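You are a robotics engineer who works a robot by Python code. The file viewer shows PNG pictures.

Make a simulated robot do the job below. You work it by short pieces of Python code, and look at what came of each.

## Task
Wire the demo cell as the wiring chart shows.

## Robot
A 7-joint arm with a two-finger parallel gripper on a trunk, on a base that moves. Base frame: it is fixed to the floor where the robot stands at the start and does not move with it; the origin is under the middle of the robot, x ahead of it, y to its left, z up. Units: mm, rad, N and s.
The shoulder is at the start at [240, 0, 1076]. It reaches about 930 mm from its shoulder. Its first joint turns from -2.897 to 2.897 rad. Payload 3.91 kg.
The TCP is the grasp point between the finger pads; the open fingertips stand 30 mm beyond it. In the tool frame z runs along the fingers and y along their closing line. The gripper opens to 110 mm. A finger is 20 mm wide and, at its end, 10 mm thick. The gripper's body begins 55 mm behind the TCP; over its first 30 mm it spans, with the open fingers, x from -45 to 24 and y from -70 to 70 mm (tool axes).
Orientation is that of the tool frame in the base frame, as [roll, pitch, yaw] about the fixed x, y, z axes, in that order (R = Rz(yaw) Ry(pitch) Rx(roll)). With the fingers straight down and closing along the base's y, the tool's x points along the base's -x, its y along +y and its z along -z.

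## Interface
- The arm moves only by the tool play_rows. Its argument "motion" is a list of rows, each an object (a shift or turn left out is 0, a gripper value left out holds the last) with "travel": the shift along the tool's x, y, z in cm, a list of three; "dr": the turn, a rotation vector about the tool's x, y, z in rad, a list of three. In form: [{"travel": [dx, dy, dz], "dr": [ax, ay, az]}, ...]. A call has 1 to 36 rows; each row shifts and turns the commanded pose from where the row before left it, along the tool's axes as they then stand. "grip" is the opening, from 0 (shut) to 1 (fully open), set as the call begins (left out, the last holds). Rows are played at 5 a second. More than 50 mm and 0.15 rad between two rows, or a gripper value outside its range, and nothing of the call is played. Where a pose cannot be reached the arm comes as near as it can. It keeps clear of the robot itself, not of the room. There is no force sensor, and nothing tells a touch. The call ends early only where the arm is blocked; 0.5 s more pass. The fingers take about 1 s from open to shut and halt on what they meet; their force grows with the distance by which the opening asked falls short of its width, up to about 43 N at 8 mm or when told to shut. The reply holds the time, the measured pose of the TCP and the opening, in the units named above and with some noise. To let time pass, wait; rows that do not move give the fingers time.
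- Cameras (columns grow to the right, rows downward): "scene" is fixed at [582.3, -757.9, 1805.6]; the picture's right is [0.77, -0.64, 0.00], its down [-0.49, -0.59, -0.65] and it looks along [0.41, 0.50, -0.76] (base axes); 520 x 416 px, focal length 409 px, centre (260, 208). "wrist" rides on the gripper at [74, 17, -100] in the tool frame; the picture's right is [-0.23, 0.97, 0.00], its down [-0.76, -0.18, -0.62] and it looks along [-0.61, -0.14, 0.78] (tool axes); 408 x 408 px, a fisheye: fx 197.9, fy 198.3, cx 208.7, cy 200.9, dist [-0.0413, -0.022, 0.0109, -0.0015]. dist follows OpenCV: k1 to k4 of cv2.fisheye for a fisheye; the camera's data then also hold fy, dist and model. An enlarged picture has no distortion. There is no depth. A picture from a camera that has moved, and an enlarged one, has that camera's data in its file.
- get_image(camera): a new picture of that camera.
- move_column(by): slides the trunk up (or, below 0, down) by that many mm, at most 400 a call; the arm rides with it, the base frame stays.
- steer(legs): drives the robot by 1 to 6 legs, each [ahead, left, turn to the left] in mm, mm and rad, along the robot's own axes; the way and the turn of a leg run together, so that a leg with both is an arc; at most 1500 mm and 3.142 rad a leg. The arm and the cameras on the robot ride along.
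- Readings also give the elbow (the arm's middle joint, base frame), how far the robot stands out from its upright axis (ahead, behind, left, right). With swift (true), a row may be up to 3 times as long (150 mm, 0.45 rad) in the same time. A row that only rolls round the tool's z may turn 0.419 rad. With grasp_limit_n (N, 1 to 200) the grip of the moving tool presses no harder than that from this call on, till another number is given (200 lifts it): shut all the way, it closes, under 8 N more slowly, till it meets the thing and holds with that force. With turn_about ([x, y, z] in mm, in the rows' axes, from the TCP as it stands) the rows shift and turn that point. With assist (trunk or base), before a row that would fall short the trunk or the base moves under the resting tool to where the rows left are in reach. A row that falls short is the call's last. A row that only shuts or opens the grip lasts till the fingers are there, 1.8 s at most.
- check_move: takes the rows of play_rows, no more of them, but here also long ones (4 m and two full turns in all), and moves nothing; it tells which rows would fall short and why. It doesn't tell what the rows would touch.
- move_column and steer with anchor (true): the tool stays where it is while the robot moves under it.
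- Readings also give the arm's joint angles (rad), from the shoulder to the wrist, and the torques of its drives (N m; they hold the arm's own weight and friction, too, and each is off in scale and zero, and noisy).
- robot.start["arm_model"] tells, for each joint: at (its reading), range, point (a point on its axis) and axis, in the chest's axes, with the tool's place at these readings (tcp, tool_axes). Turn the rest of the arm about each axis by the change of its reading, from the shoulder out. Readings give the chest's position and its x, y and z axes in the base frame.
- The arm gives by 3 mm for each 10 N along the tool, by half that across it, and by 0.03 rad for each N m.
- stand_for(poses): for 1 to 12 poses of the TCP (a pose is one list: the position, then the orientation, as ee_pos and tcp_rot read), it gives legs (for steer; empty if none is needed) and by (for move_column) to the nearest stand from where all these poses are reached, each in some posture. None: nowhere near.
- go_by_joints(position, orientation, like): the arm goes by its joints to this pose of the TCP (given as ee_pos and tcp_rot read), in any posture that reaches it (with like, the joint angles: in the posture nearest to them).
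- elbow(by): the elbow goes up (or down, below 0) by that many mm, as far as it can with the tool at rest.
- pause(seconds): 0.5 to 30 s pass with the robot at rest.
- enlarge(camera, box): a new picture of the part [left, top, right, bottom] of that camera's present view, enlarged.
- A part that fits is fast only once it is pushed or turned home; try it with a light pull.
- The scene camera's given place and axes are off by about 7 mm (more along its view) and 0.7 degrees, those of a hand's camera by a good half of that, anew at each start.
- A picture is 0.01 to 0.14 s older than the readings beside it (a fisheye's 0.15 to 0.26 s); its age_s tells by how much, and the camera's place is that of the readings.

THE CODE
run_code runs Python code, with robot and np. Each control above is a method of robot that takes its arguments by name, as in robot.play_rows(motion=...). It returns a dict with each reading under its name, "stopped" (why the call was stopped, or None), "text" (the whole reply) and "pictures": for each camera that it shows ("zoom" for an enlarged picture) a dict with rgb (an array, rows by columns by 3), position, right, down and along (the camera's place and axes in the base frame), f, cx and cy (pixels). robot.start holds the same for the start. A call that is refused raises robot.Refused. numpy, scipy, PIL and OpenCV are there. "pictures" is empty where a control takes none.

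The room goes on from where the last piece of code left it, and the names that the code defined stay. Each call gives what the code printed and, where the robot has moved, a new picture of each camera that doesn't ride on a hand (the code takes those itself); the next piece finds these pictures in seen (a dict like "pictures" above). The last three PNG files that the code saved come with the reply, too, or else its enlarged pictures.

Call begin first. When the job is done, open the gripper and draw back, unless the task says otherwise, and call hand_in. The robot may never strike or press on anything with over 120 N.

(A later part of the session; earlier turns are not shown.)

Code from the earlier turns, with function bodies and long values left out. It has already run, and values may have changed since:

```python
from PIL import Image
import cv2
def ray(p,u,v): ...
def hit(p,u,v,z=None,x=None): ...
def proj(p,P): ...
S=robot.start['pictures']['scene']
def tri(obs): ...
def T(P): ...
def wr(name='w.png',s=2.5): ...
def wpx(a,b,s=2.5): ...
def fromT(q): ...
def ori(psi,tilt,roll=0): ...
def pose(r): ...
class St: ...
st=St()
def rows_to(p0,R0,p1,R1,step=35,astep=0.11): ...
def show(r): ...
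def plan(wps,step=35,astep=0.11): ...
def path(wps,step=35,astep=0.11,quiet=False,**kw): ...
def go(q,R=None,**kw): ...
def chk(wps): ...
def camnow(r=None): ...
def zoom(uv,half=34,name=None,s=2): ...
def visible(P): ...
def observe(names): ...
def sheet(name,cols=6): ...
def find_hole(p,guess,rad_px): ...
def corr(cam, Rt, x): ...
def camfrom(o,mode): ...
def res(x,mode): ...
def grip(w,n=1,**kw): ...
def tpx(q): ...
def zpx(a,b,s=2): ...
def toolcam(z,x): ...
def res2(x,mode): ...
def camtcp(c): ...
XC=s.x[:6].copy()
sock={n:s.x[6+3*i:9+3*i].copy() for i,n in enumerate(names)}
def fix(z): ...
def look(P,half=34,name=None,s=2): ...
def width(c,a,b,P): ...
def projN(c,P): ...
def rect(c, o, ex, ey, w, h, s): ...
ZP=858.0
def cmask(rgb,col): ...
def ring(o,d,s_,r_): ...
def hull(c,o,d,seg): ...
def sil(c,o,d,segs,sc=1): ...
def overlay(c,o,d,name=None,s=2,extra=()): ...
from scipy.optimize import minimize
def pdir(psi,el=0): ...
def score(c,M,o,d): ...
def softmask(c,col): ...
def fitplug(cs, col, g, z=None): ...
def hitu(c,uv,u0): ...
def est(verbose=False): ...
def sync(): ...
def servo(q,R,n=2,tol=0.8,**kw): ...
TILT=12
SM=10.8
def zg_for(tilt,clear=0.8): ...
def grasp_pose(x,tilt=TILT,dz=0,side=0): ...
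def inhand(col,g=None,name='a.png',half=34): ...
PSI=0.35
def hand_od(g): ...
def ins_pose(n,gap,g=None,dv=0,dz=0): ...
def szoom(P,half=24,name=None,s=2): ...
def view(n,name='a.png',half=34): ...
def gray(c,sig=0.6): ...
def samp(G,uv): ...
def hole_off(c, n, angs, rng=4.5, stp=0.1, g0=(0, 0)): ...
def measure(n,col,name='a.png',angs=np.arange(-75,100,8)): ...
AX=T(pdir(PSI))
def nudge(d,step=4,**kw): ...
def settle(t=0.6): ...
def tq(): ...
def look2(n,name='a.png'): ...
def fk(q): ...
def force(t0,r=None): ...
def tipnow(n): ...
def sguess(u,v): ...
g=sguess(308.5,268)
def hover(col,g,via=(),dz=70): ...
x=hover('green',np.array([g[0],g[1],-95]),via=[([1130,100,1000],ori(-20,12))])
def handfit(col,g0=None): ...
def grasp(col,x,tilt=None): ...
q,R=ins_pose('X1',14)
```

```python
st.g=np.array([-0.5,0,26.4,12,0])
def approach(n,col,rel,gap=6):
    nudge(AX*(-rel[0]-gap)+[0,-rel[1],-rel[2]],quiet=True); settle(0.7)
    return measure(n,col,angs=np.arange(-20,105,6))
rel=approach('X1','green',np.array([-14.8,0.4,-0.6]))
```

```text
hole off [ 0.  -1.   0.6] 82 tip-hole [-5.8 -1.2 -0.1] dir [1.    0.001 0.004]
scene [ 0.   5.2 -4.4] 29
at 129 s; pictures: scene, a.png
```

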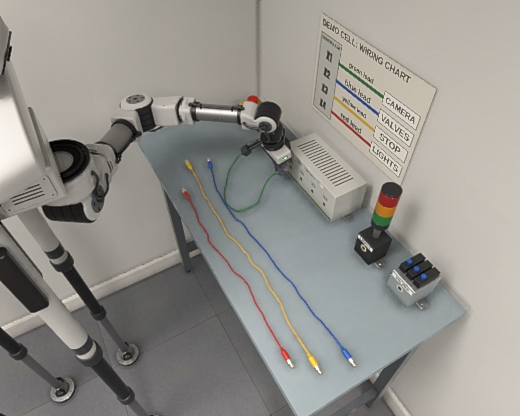

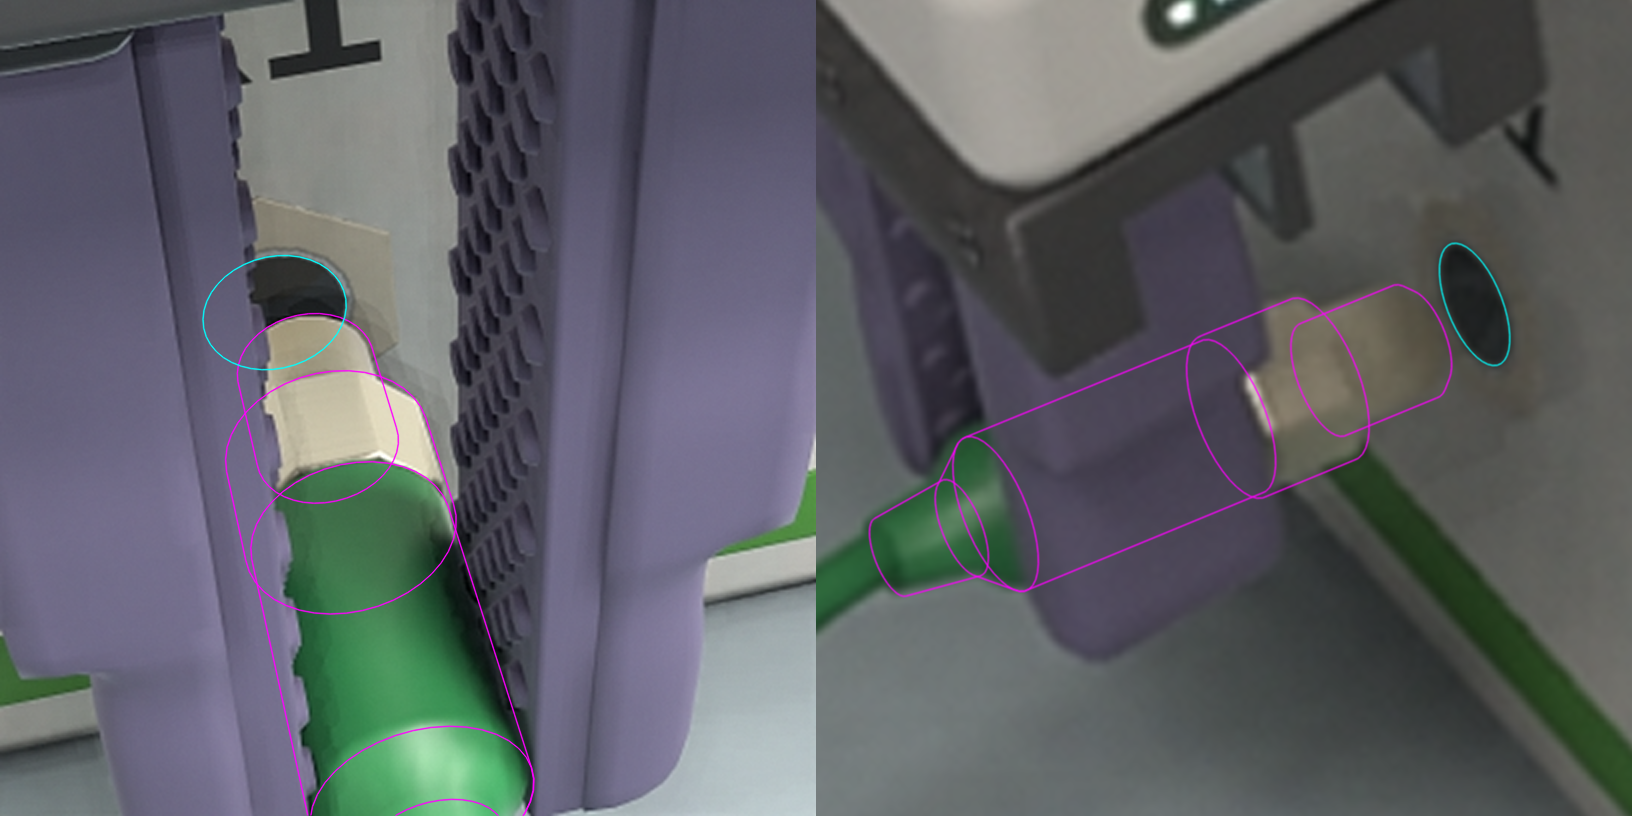

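```python
def align(n,col,rel,tol=0.7):
    for i in range(3):
        if np.hypot(rel[1],rel[2])<tol: break
        nudge(AX*0.4+np.array([0,-rel[1],-rel[2]])*0.9,quiet=True); settle(0.7); rel=measure(n,col,angs=np.arange(0,105,6))
    return rel
def push(n,rel,name='b.png'):
    t0=np.mean([settle(0.5)['joint torques'] for i in range(2)],0); st.t0=t0
    nudge(AX*(-rel[0]+0.5),step=2,quiet=True); settle(0.5); log=[]
    for i in range(14):
        F=force(t0); d=tipnow(n); log.append('%.1f:%s'%(d[0],F.round(0)))
        if (d[0]<2.5 and F[0]>10) or np.hypot(F[1],F[2])>12: print(' '.join(log)); print('CAUGHT'); look2(n,name); return False
        if F[0]>21: break
        nudge(AX*1.7,quiet=True); settle(0.5)
    print(' '.join(log)); look2(n,name); return d[0]>8
def pulltest(n):
    F=force(st.t0); log=[]
    for i in range(10):
        nudge(-AX*(3 if F[0]>9 else 1.5 if F[0]>0 else 1),quiet=True); settle(0.5); F=force(st.t0); log.append('%.1f:%s'%(tipnow(n)[0],F.round(0)))
        if F[0]<-4.5: break
    nudge(AX*6.0,step=2,quiet=True); settle(0.5); F=force(st.t0); log.append('re %.1f:%s'%(tipnow(n)[0],F.round(0)))
    nudge(-AX*max(F[0]-2,0)/3.0,step=2,quiet=True); settle(0.5); print('pull',' '.join(log))
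def release(n,name='c.png'):
    grip(30); settle(0.5)
    q0=T(st.p); path([(q0+[-6,0,25],None),(q0+[-30,0,60],None)],step=12,quiet=True); settle(); sync()
    c=look(sock[n]+[-15,0,0],34); zs=szoom(sock[n]+[-20,0,0],33); cs=dict(zs); cs['position']=st.cs['position']
    im2=cv2.resize(cs['rgb'],None,fx=4,fy=4,interpolation=cv2.INTER_CUBIC); u,v=(projN(cs,fromT(sock[n])-pdir(PSI)*20)*4).astype(int)
    Image.fromarray(np.hstack([cv2.resize(c['rgb'][::-1,::-1],(612,612),interpolation=cv2.INTER_CUBIC),cv2.getRectSubPix(im2,(612,612),(float(u),float(v)))])).save(name)
rel=align('X1','green',rel)
ok=push('X1',rel); print(ok)
```

```text
hole off [0.  0.3 1.1] 91 tip-hole [-4.8 -0.4  0.5] dir [1.    0.002 0.003]
scene [ 0.   5.2 -4.4] 28
1.0:[0. 0. 0.] 1.0:[ 0. -0.  0.] 1.4:[ 2. -0.  4.] 3.3:[ 5. -0.  3.] 4.9:[ 6. -1.  1.] 5.0:[ 9. -2.  3.] 5.1:[12. -2.  3.] 7.9:[10. -0.  2.] 10.1:[10.  1.  3.] 10.1:[14.  1.  4.] 10.1:[18.  1.  2.] 10.4:[24.  1.  2.]
tip-sock [10.2 -0.4  1. ]
True
at 143 s; pictures: scene, a.png, b.png
```

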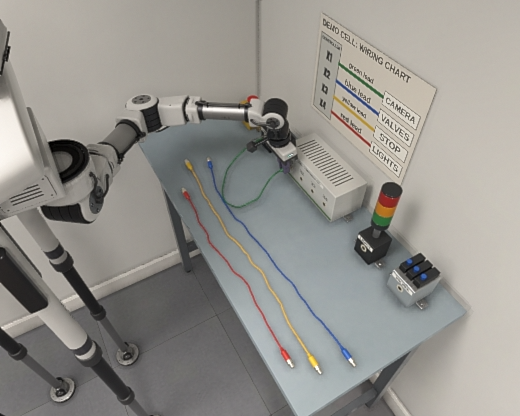

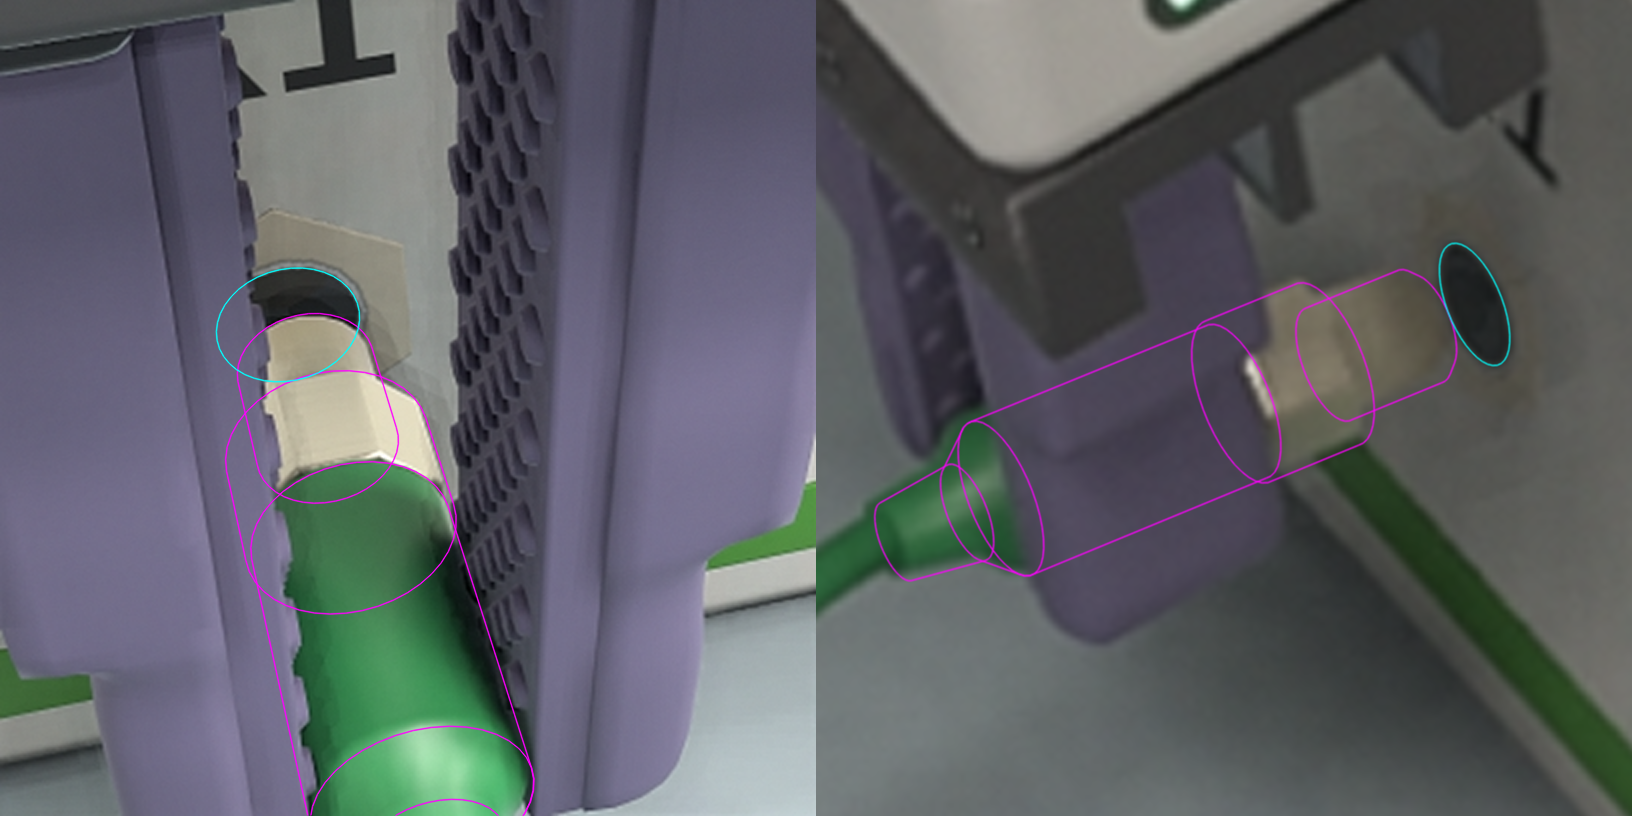

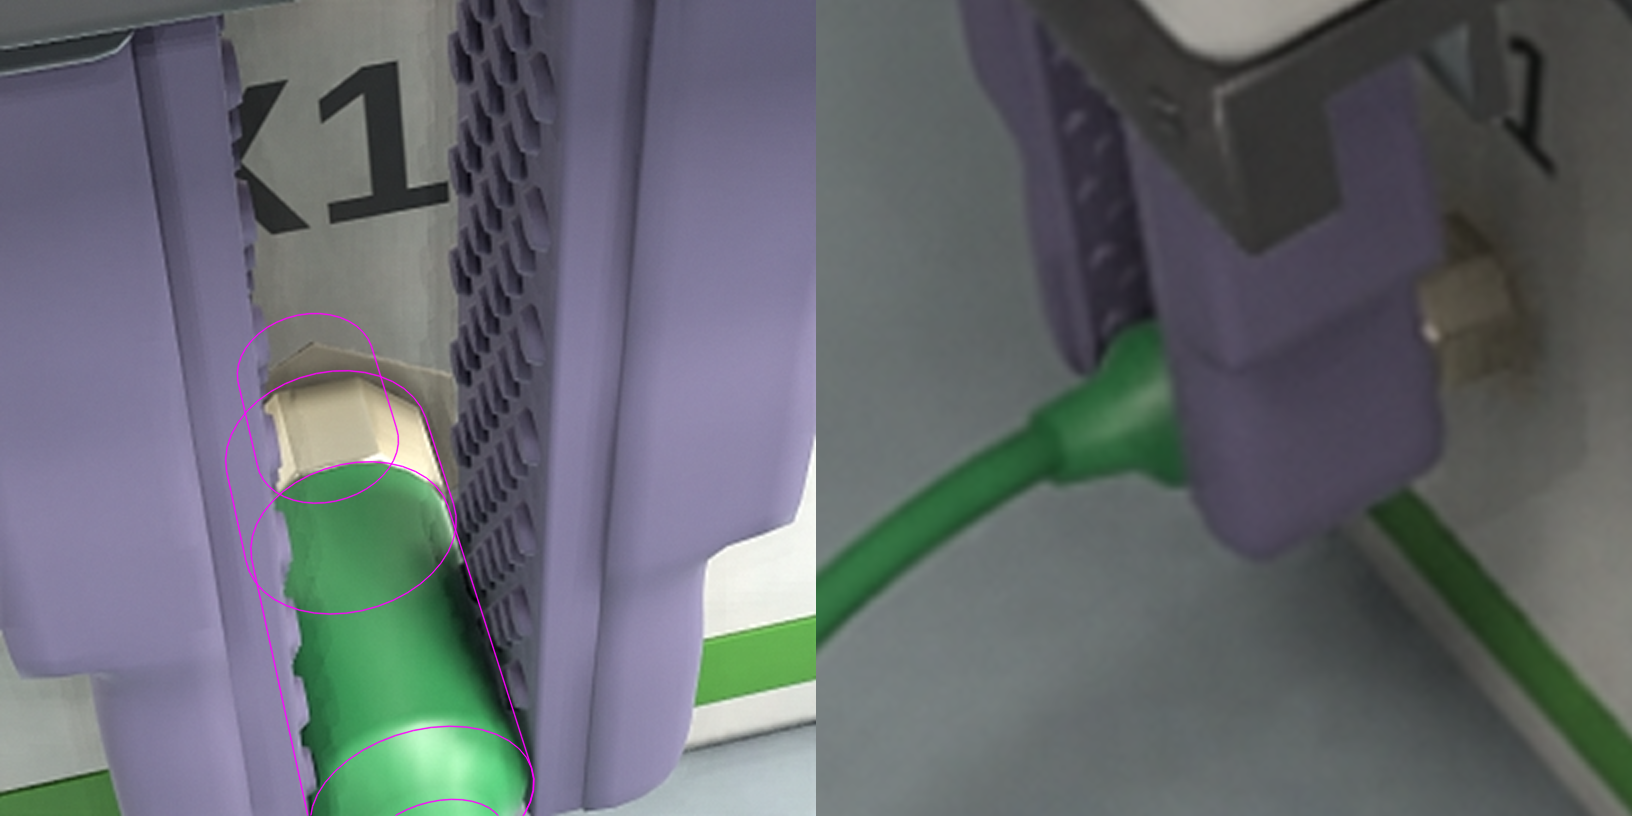

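```python
pulltest('X1'); release('X1')
g=sguess(348,356); print(g); grip(36)
x=hover('blue',np.array([g[0],g[1],-90]),via=[([1120,-50,1000],ori(-20,12))])
```

```text
pull 10.1:[15.  1.  2.] 10.4:[9. 1. 2.] 10.5:[5. 0. 2.] 9.9:[ 1. -0.  1.] 10.4:[-3. -0.  1.] 10.5:[-8.  2.  1.] re 10.3:[ 7. -0.  1.]
[1060.998 -442.047  852.   ]
t=159.6 T [1061.9 -442.8  950.5] err [ 0.9 -6.9 -2.7] rerr [ 0.    -0.003  0.   ] g 36.2 elb [ 998.  -47. 1122.] q [ 0.21  1.5   1.45  1.29 -1.48 -1.46  0.08] 
fit [1060.796 -433.91   -89.976]
servo err [ 1.   0.2 -0.7] [0.004 0.003 0.002]
fit [1060.824 -434.126  -90.067]
at 162 s; pictures: scene, c.png, a.png
```

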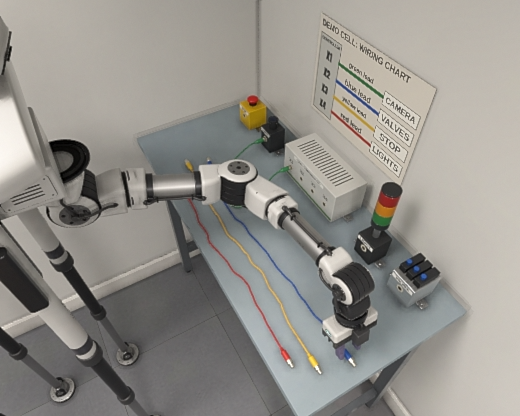

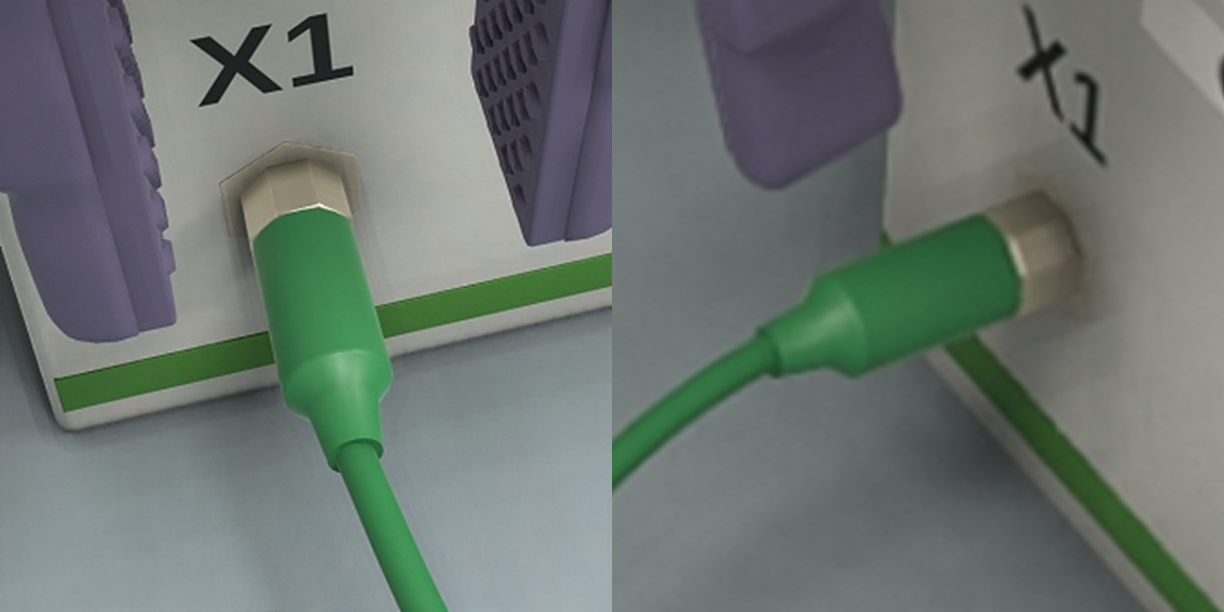

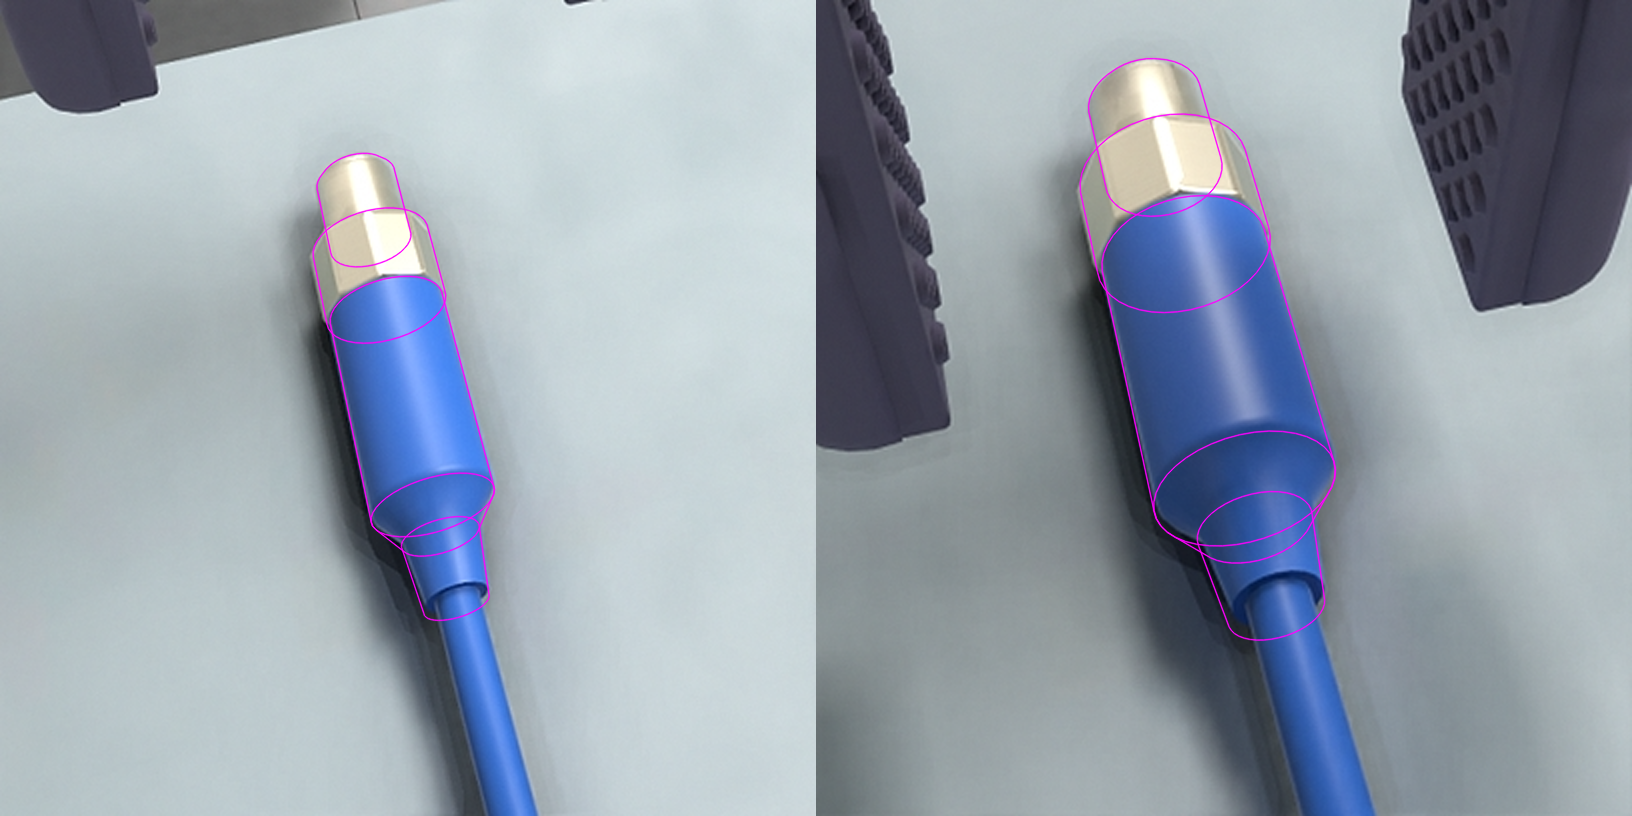

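```python
def grasp(col,x,tilt=None):
    tilt=tilt or TILT
    st.p,st.R=st.c['tp'],st.c['tR']
    q,R=grasp_pose(x,tilt); go(q,R,step=7,quiet=True); settle()
    c=look([x[0],x[1],ZP],36); x2,od_=fitplug([c],col,x); m=c['tR'].T@(od_[0]+od_[1]*SM-c['tp']); print('in tool before closing',m.round(1),x2)
    if abs(m[2]-zg_for(tilt))>1.6 or abs(m[0])>2:
        st.p,st.R=c['tp'],c['tR']; q,R=grasp_pose(x2,tilt); go(q,R,step=5,quiet=True); settle()
        c=look([x[0],x[1],ZP],36); x2,od_=fitplug([c],col,x); m=c['tR'].T@(od_[0]+od_[1]*SM-c['tp']); print('again',m.round(1))
    grip(22); r=grip(0,2); settle(); print('width',st.last['grip_width'])
    zz=(m[2]+zg_for(tilt))/2; st.g=np.array([m[0]-(zz-m[2])*0.6,0,zz,tilt,0]); sync(); print('g',st.g.round(1))
    nudge([0,0,30],step=10,quiet=True); settle()
    z=zoom(tpx([-4,0,27]),36); c=toolcam(z,XC); c['rgb']=z['rgb']; overlay(c,*hand_od(st.g),'b.png',s=1)
    assert 10.5<st.last['grip_width']<14
grasp('blue',x)
q,R=ins_pose('VALVES',14)
path([([1110,-420,930],ori(-50,12)),([1175,-380,928],R)],step=20,astep=0.1)
servo(q,R,step=12); settle(); rel=measure('VALVES','blue')
```

```text
in tool before closing [-0.9  0.2 27. ] [1060.896 -435.215  -90.036]
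width 12.8
g [-0.5  0.  26.4 12.   0. ]
t=171.4 T [1176.4 -378.6  927.4] err [ 1.4  1.4 -0.6] rerr [0.001 0.004 0.003] g 12.8 elb [ 995.  -47. 1108.] q [ 0.21  1.48  1.45  1.08 -1.23 -1.58 -1.28] 
servo err [ 0.8  0.6 -0.4] [-0.001  0.002  0.002]
hole off [ 0.  -0.5  0.3] 91 tip-hole [-13.1   1.   -0.2] dir [ 1.     0.008 -0.002]
scene [ 0.  14.  -2.8] 20
at 174 s; pictures: scene, b.png, a.png
```

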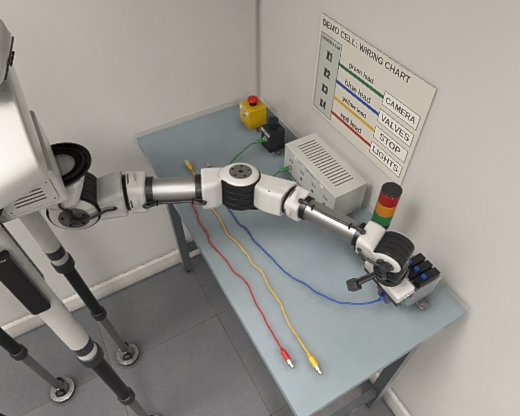

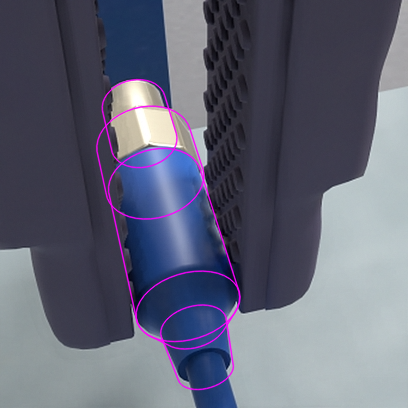

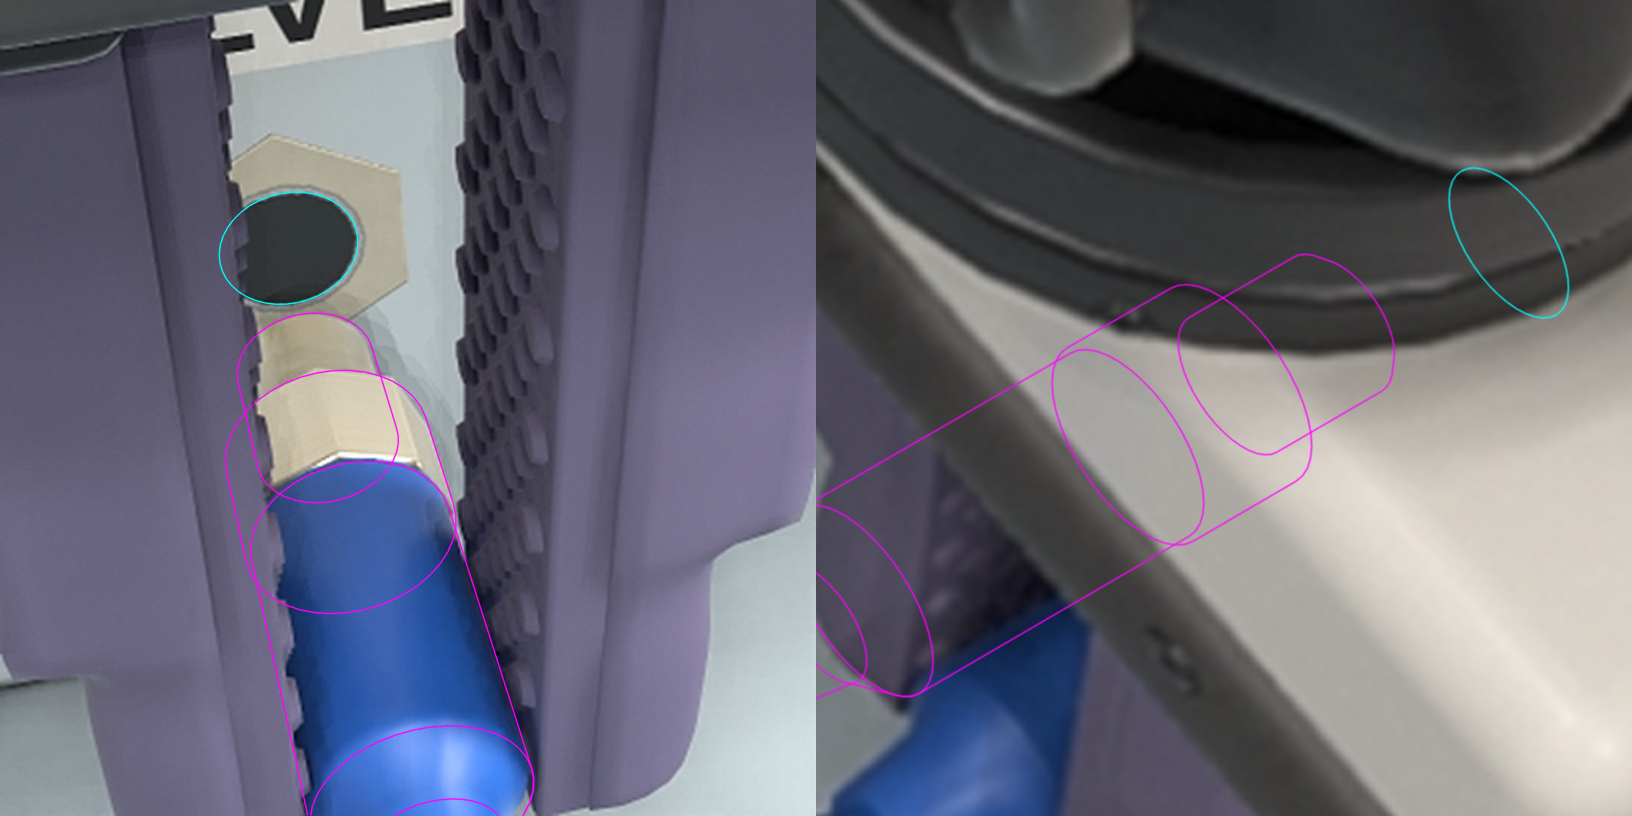

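```python
rel=approach('VALVES','blue',rel*[1,0.6,0.6])
rel=align('VALVES','blue',rel)
ok=push('VALVES',rel); print(ok)
```

```text
hole off [ 0.  -1.7 -1.6] 91 tip-hole [-6.8  0.   0.7] dir [1.    0.008 0.006]
scene [ 0.  10.2  8.6] 21
1.1:[ 2.  2. -2.] 2.0:[ 3.  0. -2.] 2.9:[ 4. -0. -1.] 3.9:[ 6. -0. -1.] 4.1:[ 8.  1. -0.] 5.1:[11. -0. -0.] 7.5:[10.  0. -0.] 9.3:[11. -0. -1.] 9.3:[13.  0. -0.] 9.5:[17. -2. -0.] 9.7:[22. -5. -0.]
tip-sock [ 9.9 -1.2 -0.8]
True
at 188 s; pictures: scene, a.png, b.png
```

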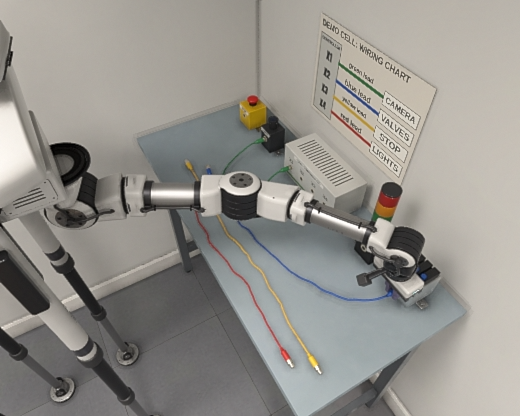

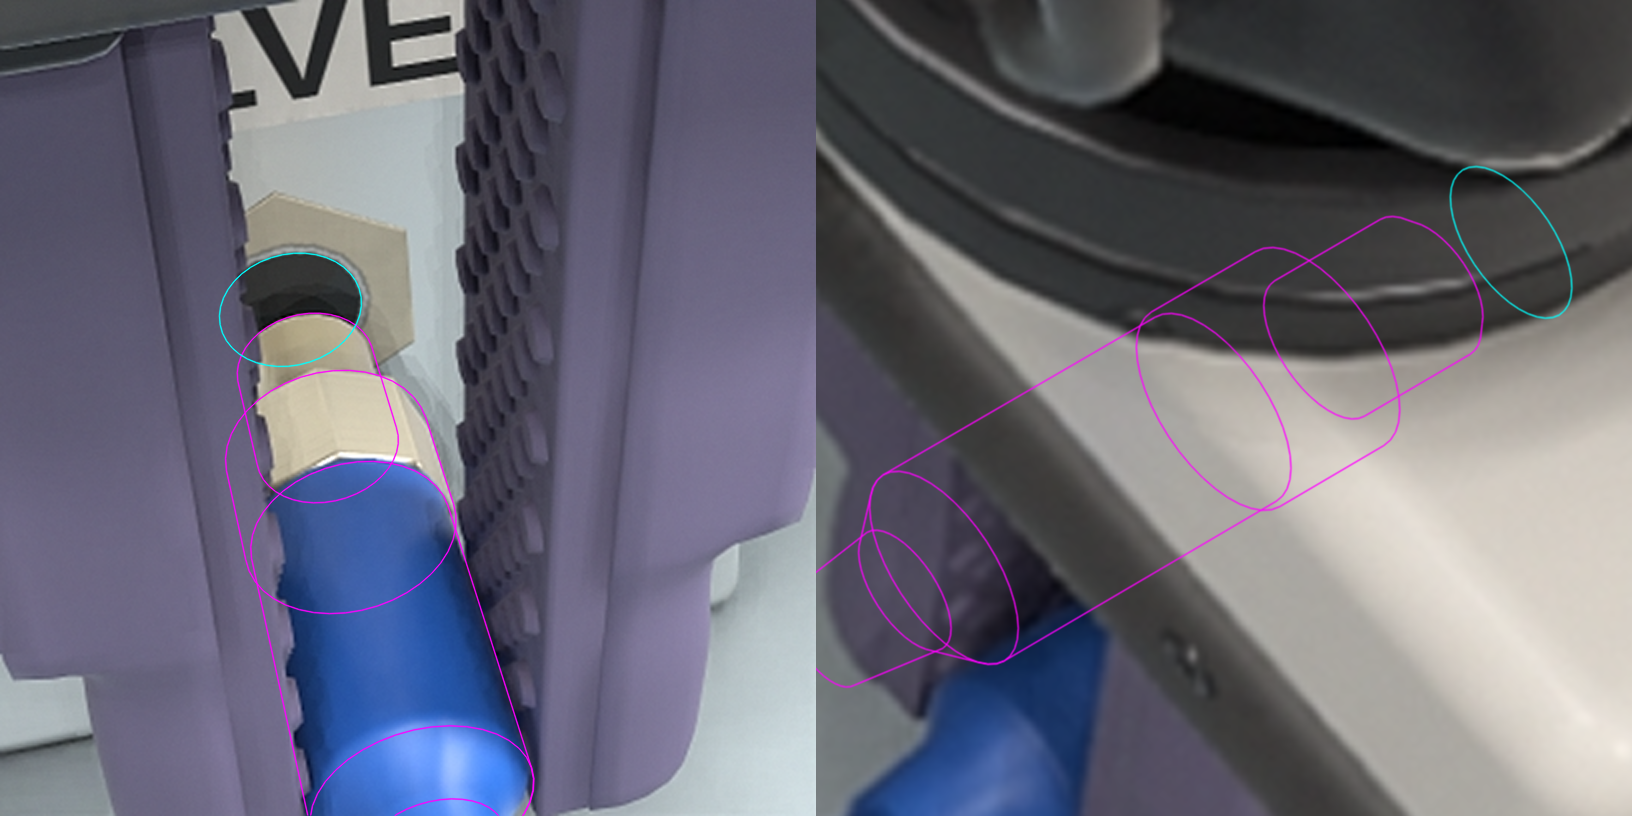

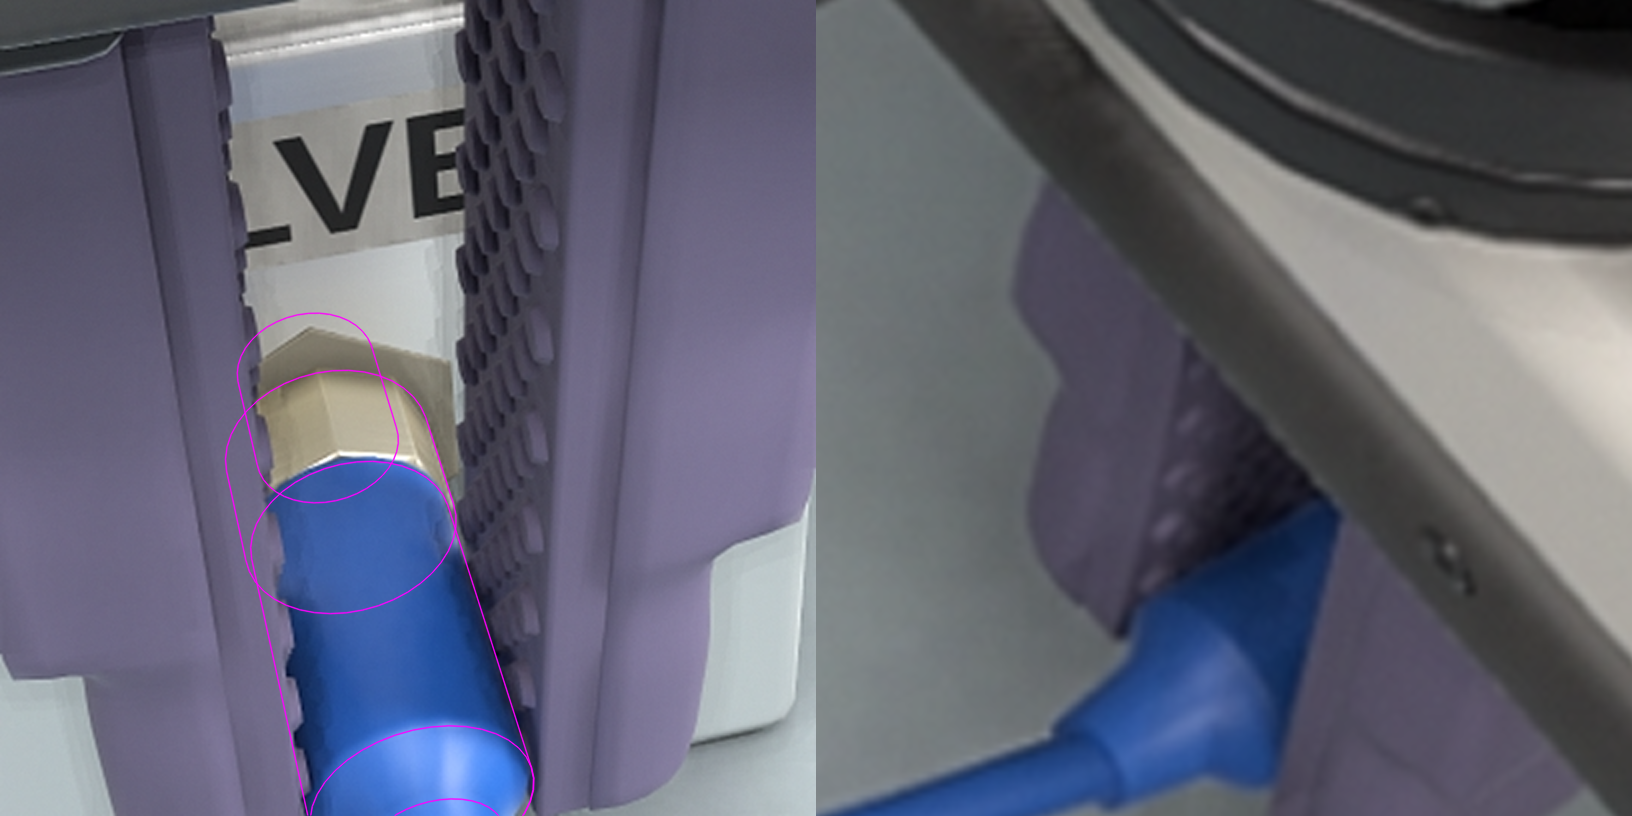

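```python
pulltest('VALVES'); release('VALVES')
path([([1120,-370,1000],None),([1060,0,1020],ori(30,12)),([1030,230,1000],ori(85,12))]); settle(); sync(); grip(36); settle()
W=wr('a.png',2)
```

```text
pull 9.9:[14. -2. -0.] 9.8:[ 6. -1. -0.] 9.2:[ 3. -1. -1.] 9.4:[ 1.  1. -2.] 9.9:[-3.  1. -1.] 9.9:[-3.  1. -1.] 9.5:[-8.  2. -1.] re 10.0:[ 7. -3. -1.]
t=204.8 T [1028.9  229.5 1002.3] err [-1.1 -0.5  2.3] rerr [ 0.003  0.004 -0.002] g 30.1 elb [ 739.  411. 1197.] q [-1.42  1.72  1.47  2.17 -1.59 -1.7  -2.22]
at 207 s; pictures: scene, c.png, a.png
```

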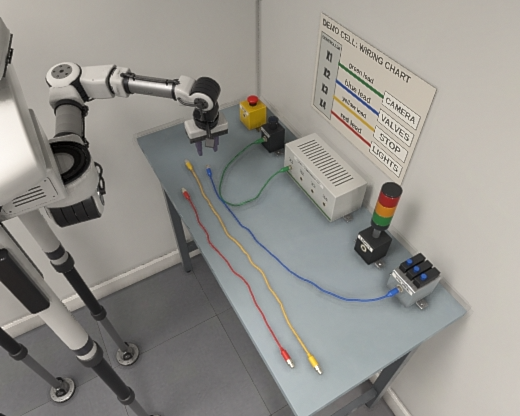

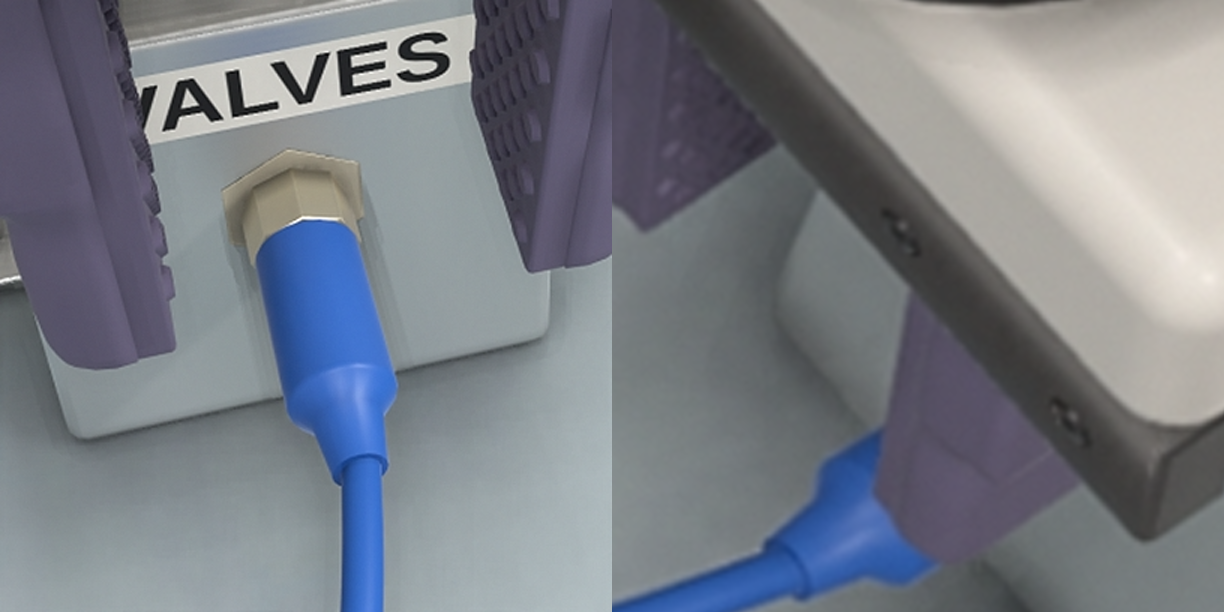

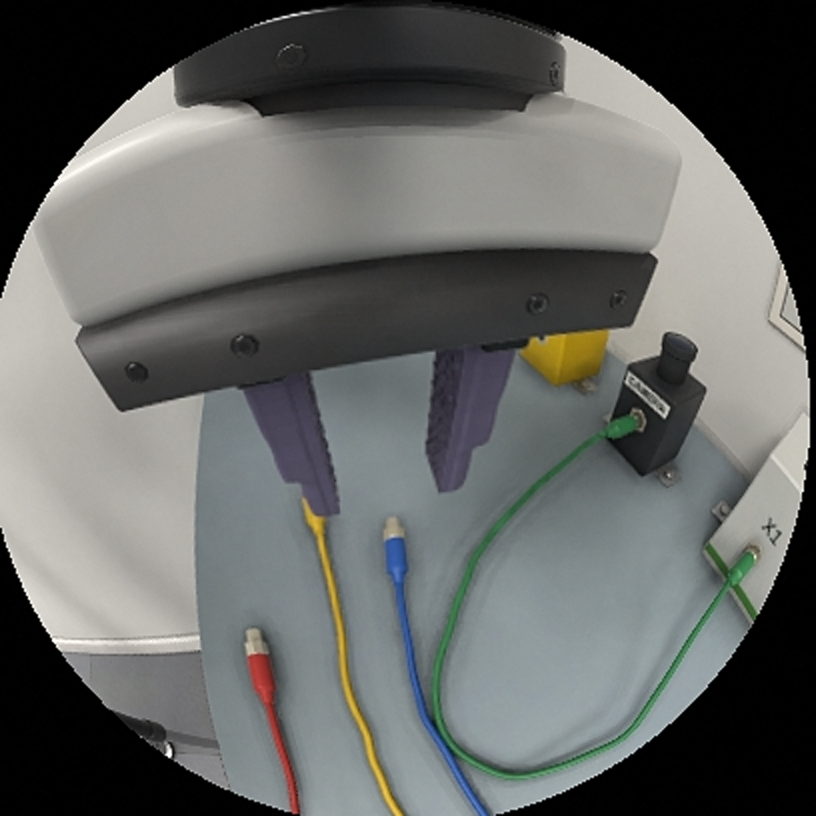

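```python
Wc=fix(W); g=T(hit(Wc,*wpx(395,555,2),ZP)); print(g)
zoom(wpx(445,740,2),40,'b.png',1.5)
x=hover('blue',np.array([g[0],g[1],76]))
```

```text
[1036.668  271.889  858.   ]
t=207.7 T [1033.9  263.1  952.4] err [-1.3 -2.8 -0.8] rerr [-0.003 -0.002  0.009] g 35.8 elb [ 720.  417. 1170.] q [-1.48  1.64  1.58  2.15 -1.44 -1.61 -2.  ] 
fit [1035.665  270.736   77.28 ]
servo err [ 0.8 -0.7 -0.3] [-0.    -0.001  0.002]
fit [1036.662  270.464   77.194]
at 210 s; pictures: scene, b.png, a.png
```

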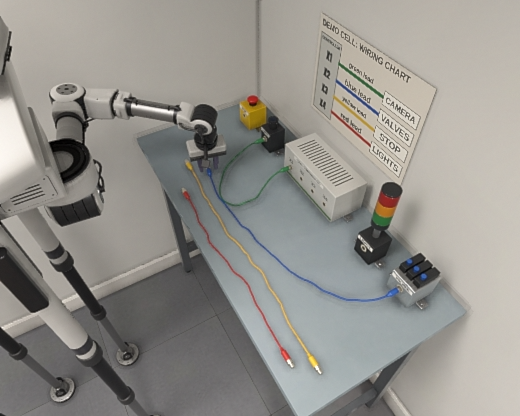

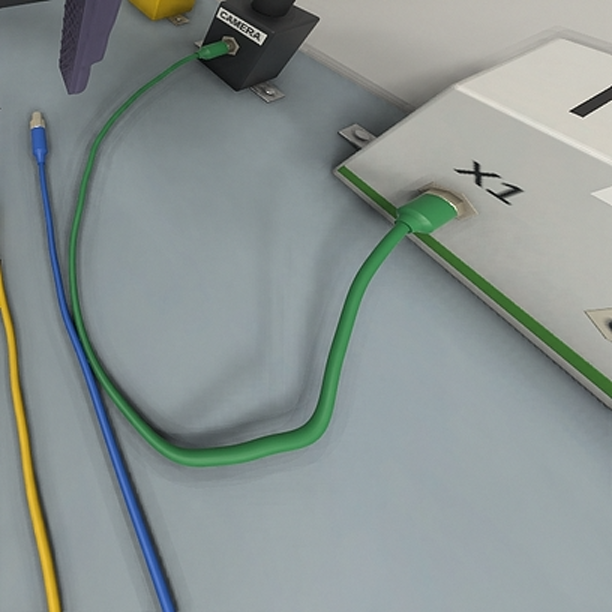

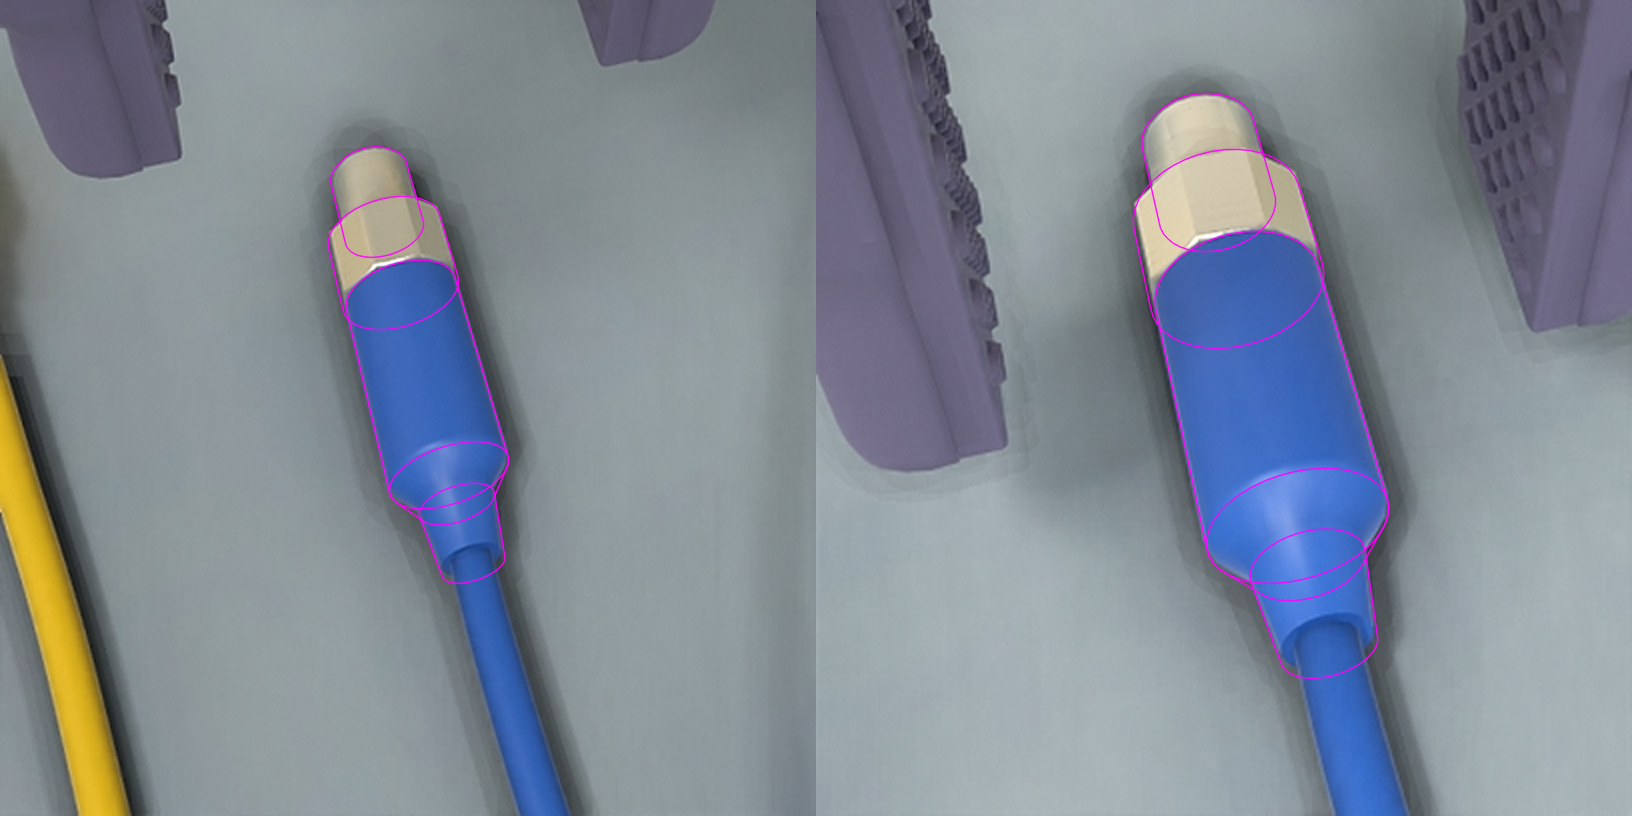

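```python
grasp('blue',x)
q,R=ins_pose('X2',14)
path([([1036,240,985],None),([1110,150,990],ori(55,12)),([1175,70,960],ori(15,12)),(q+[-12,0,8],R)],step=20,astep=0.1)
servo(q,R,step=12); settle(); rel=measure('X2','blue')
```

```text
in tool before closing [-0.3  1.  25. ] [1036.786  270.182   77.227]
width 12.2
g [-0.5  0.  25.4 12.   0. ]
t=220.8 T [1193.6   63.7  926.1] err [-1.1 -1.5 -2. ] rerr [-0.    -0.002 -0.003] g 12.2 elb [ 902.  323. 1131.] q [-0.91  1.57  1.59  1.82 -1.4  -1.43 -0.92] 
servo err [ 0.3 -0.8  0.7] [-0.001 -0.001 -0.002]
hole off [ 0.  -0.8  0.4] 91 tip-hole [-14.   -0.4   0.1] dir [1.    0.003 0.002]
scene [ 0.   4.8 -4.2] 35
at 223 s; pictures: scene, b.png, a.png
```

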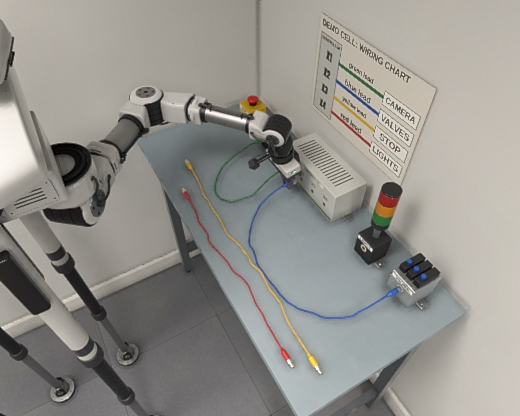

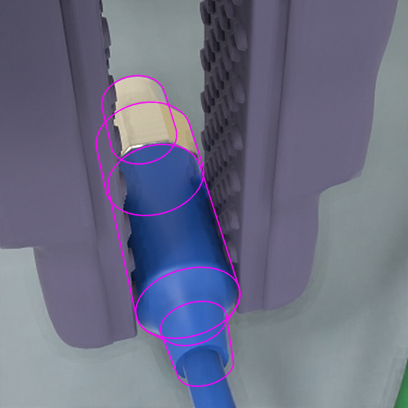

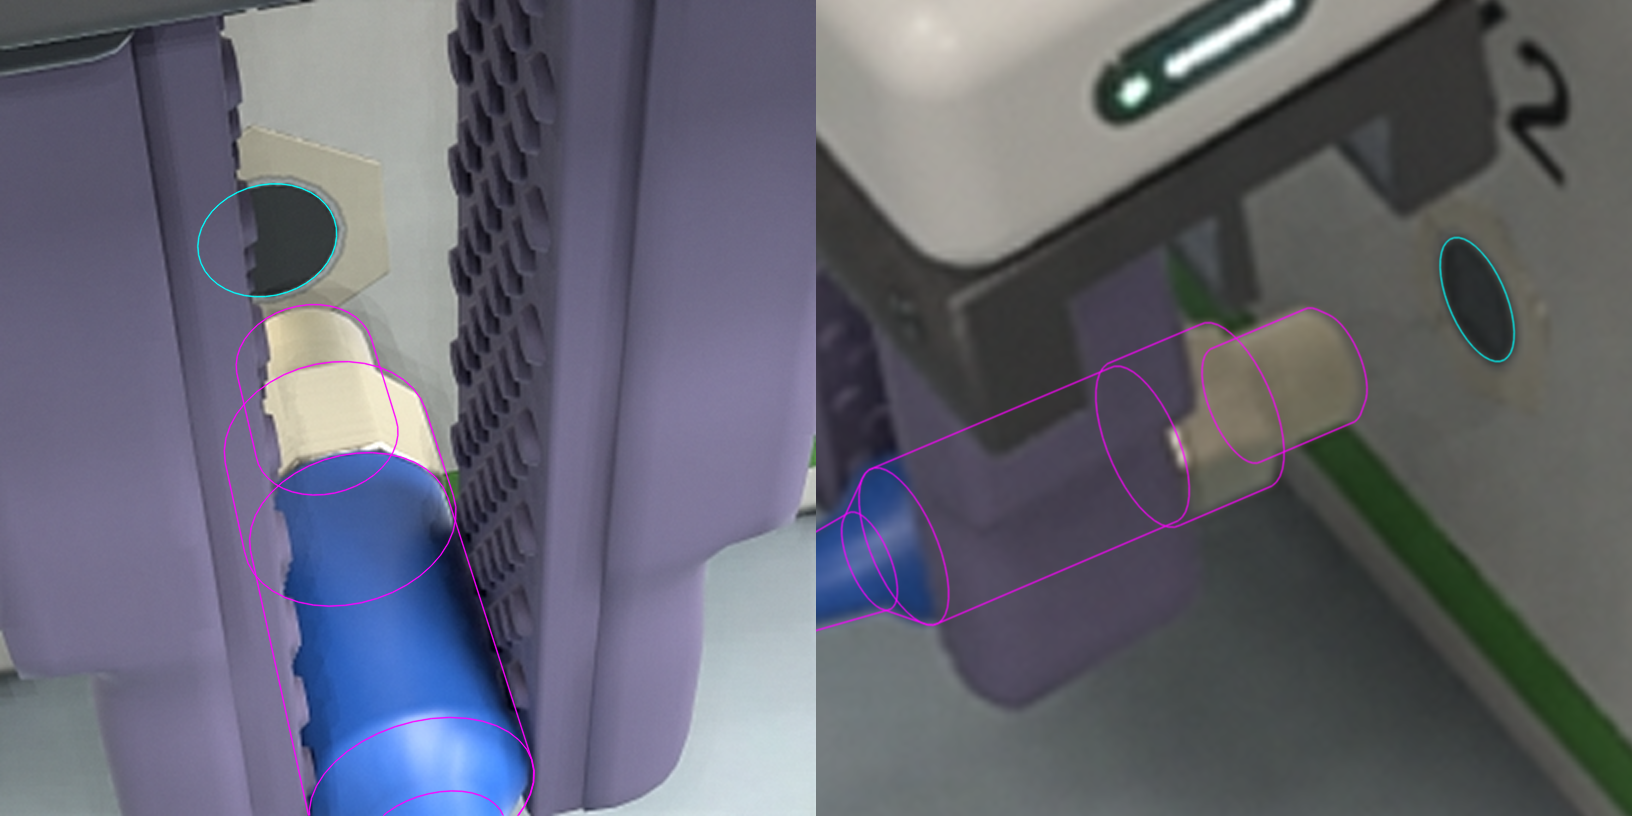

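```python
rel=approach('X2','blue',rel)
rel=align('X2','blue',rel)
ok=push('X2',rel); print(ok)
if ok: pulltest('X2'); release('X2')
```

```text
hole off [0.  0.1 1.8] 91 tip-hole [-5.4 -0.1  0.1] dir [1.    0.003 0.002]
scene [ 0.   4.8 -4.2] 29
0.8:[ 1.  1. -0.] 2.3:[ 2.  2. -0.] 1.5:[3. 2. 0.] 2.7:[5. 1. 2.] 4.0:[6. 1. 0.] 4.7:[8. 1. 0.] 6.2:[11.  1. -2.] 9.4:[9. 2. 1.] 9.2:[9. 2. 0.] 9.5:[14.  2. -2.] 10.0:[19.  1. -2.] 10.8:[21. -1. -1.]
tip-sock [11.2 -0.7  0.8]
True
pull 10.3:[17.  1. -1.] 10.4:[ 7.  2. -1.] 10.3:[1. 2. 1.] 10.6:[-2.  2.  0.] 10.5:[-2.  2.  1.] 9.9:[-4.  3.  1.] 10.3:[-7.  4.  1.] re 10.4:[ 7.  1. -2.]
at 250 s; pictures: scene, a.png, b.png, c.png
```

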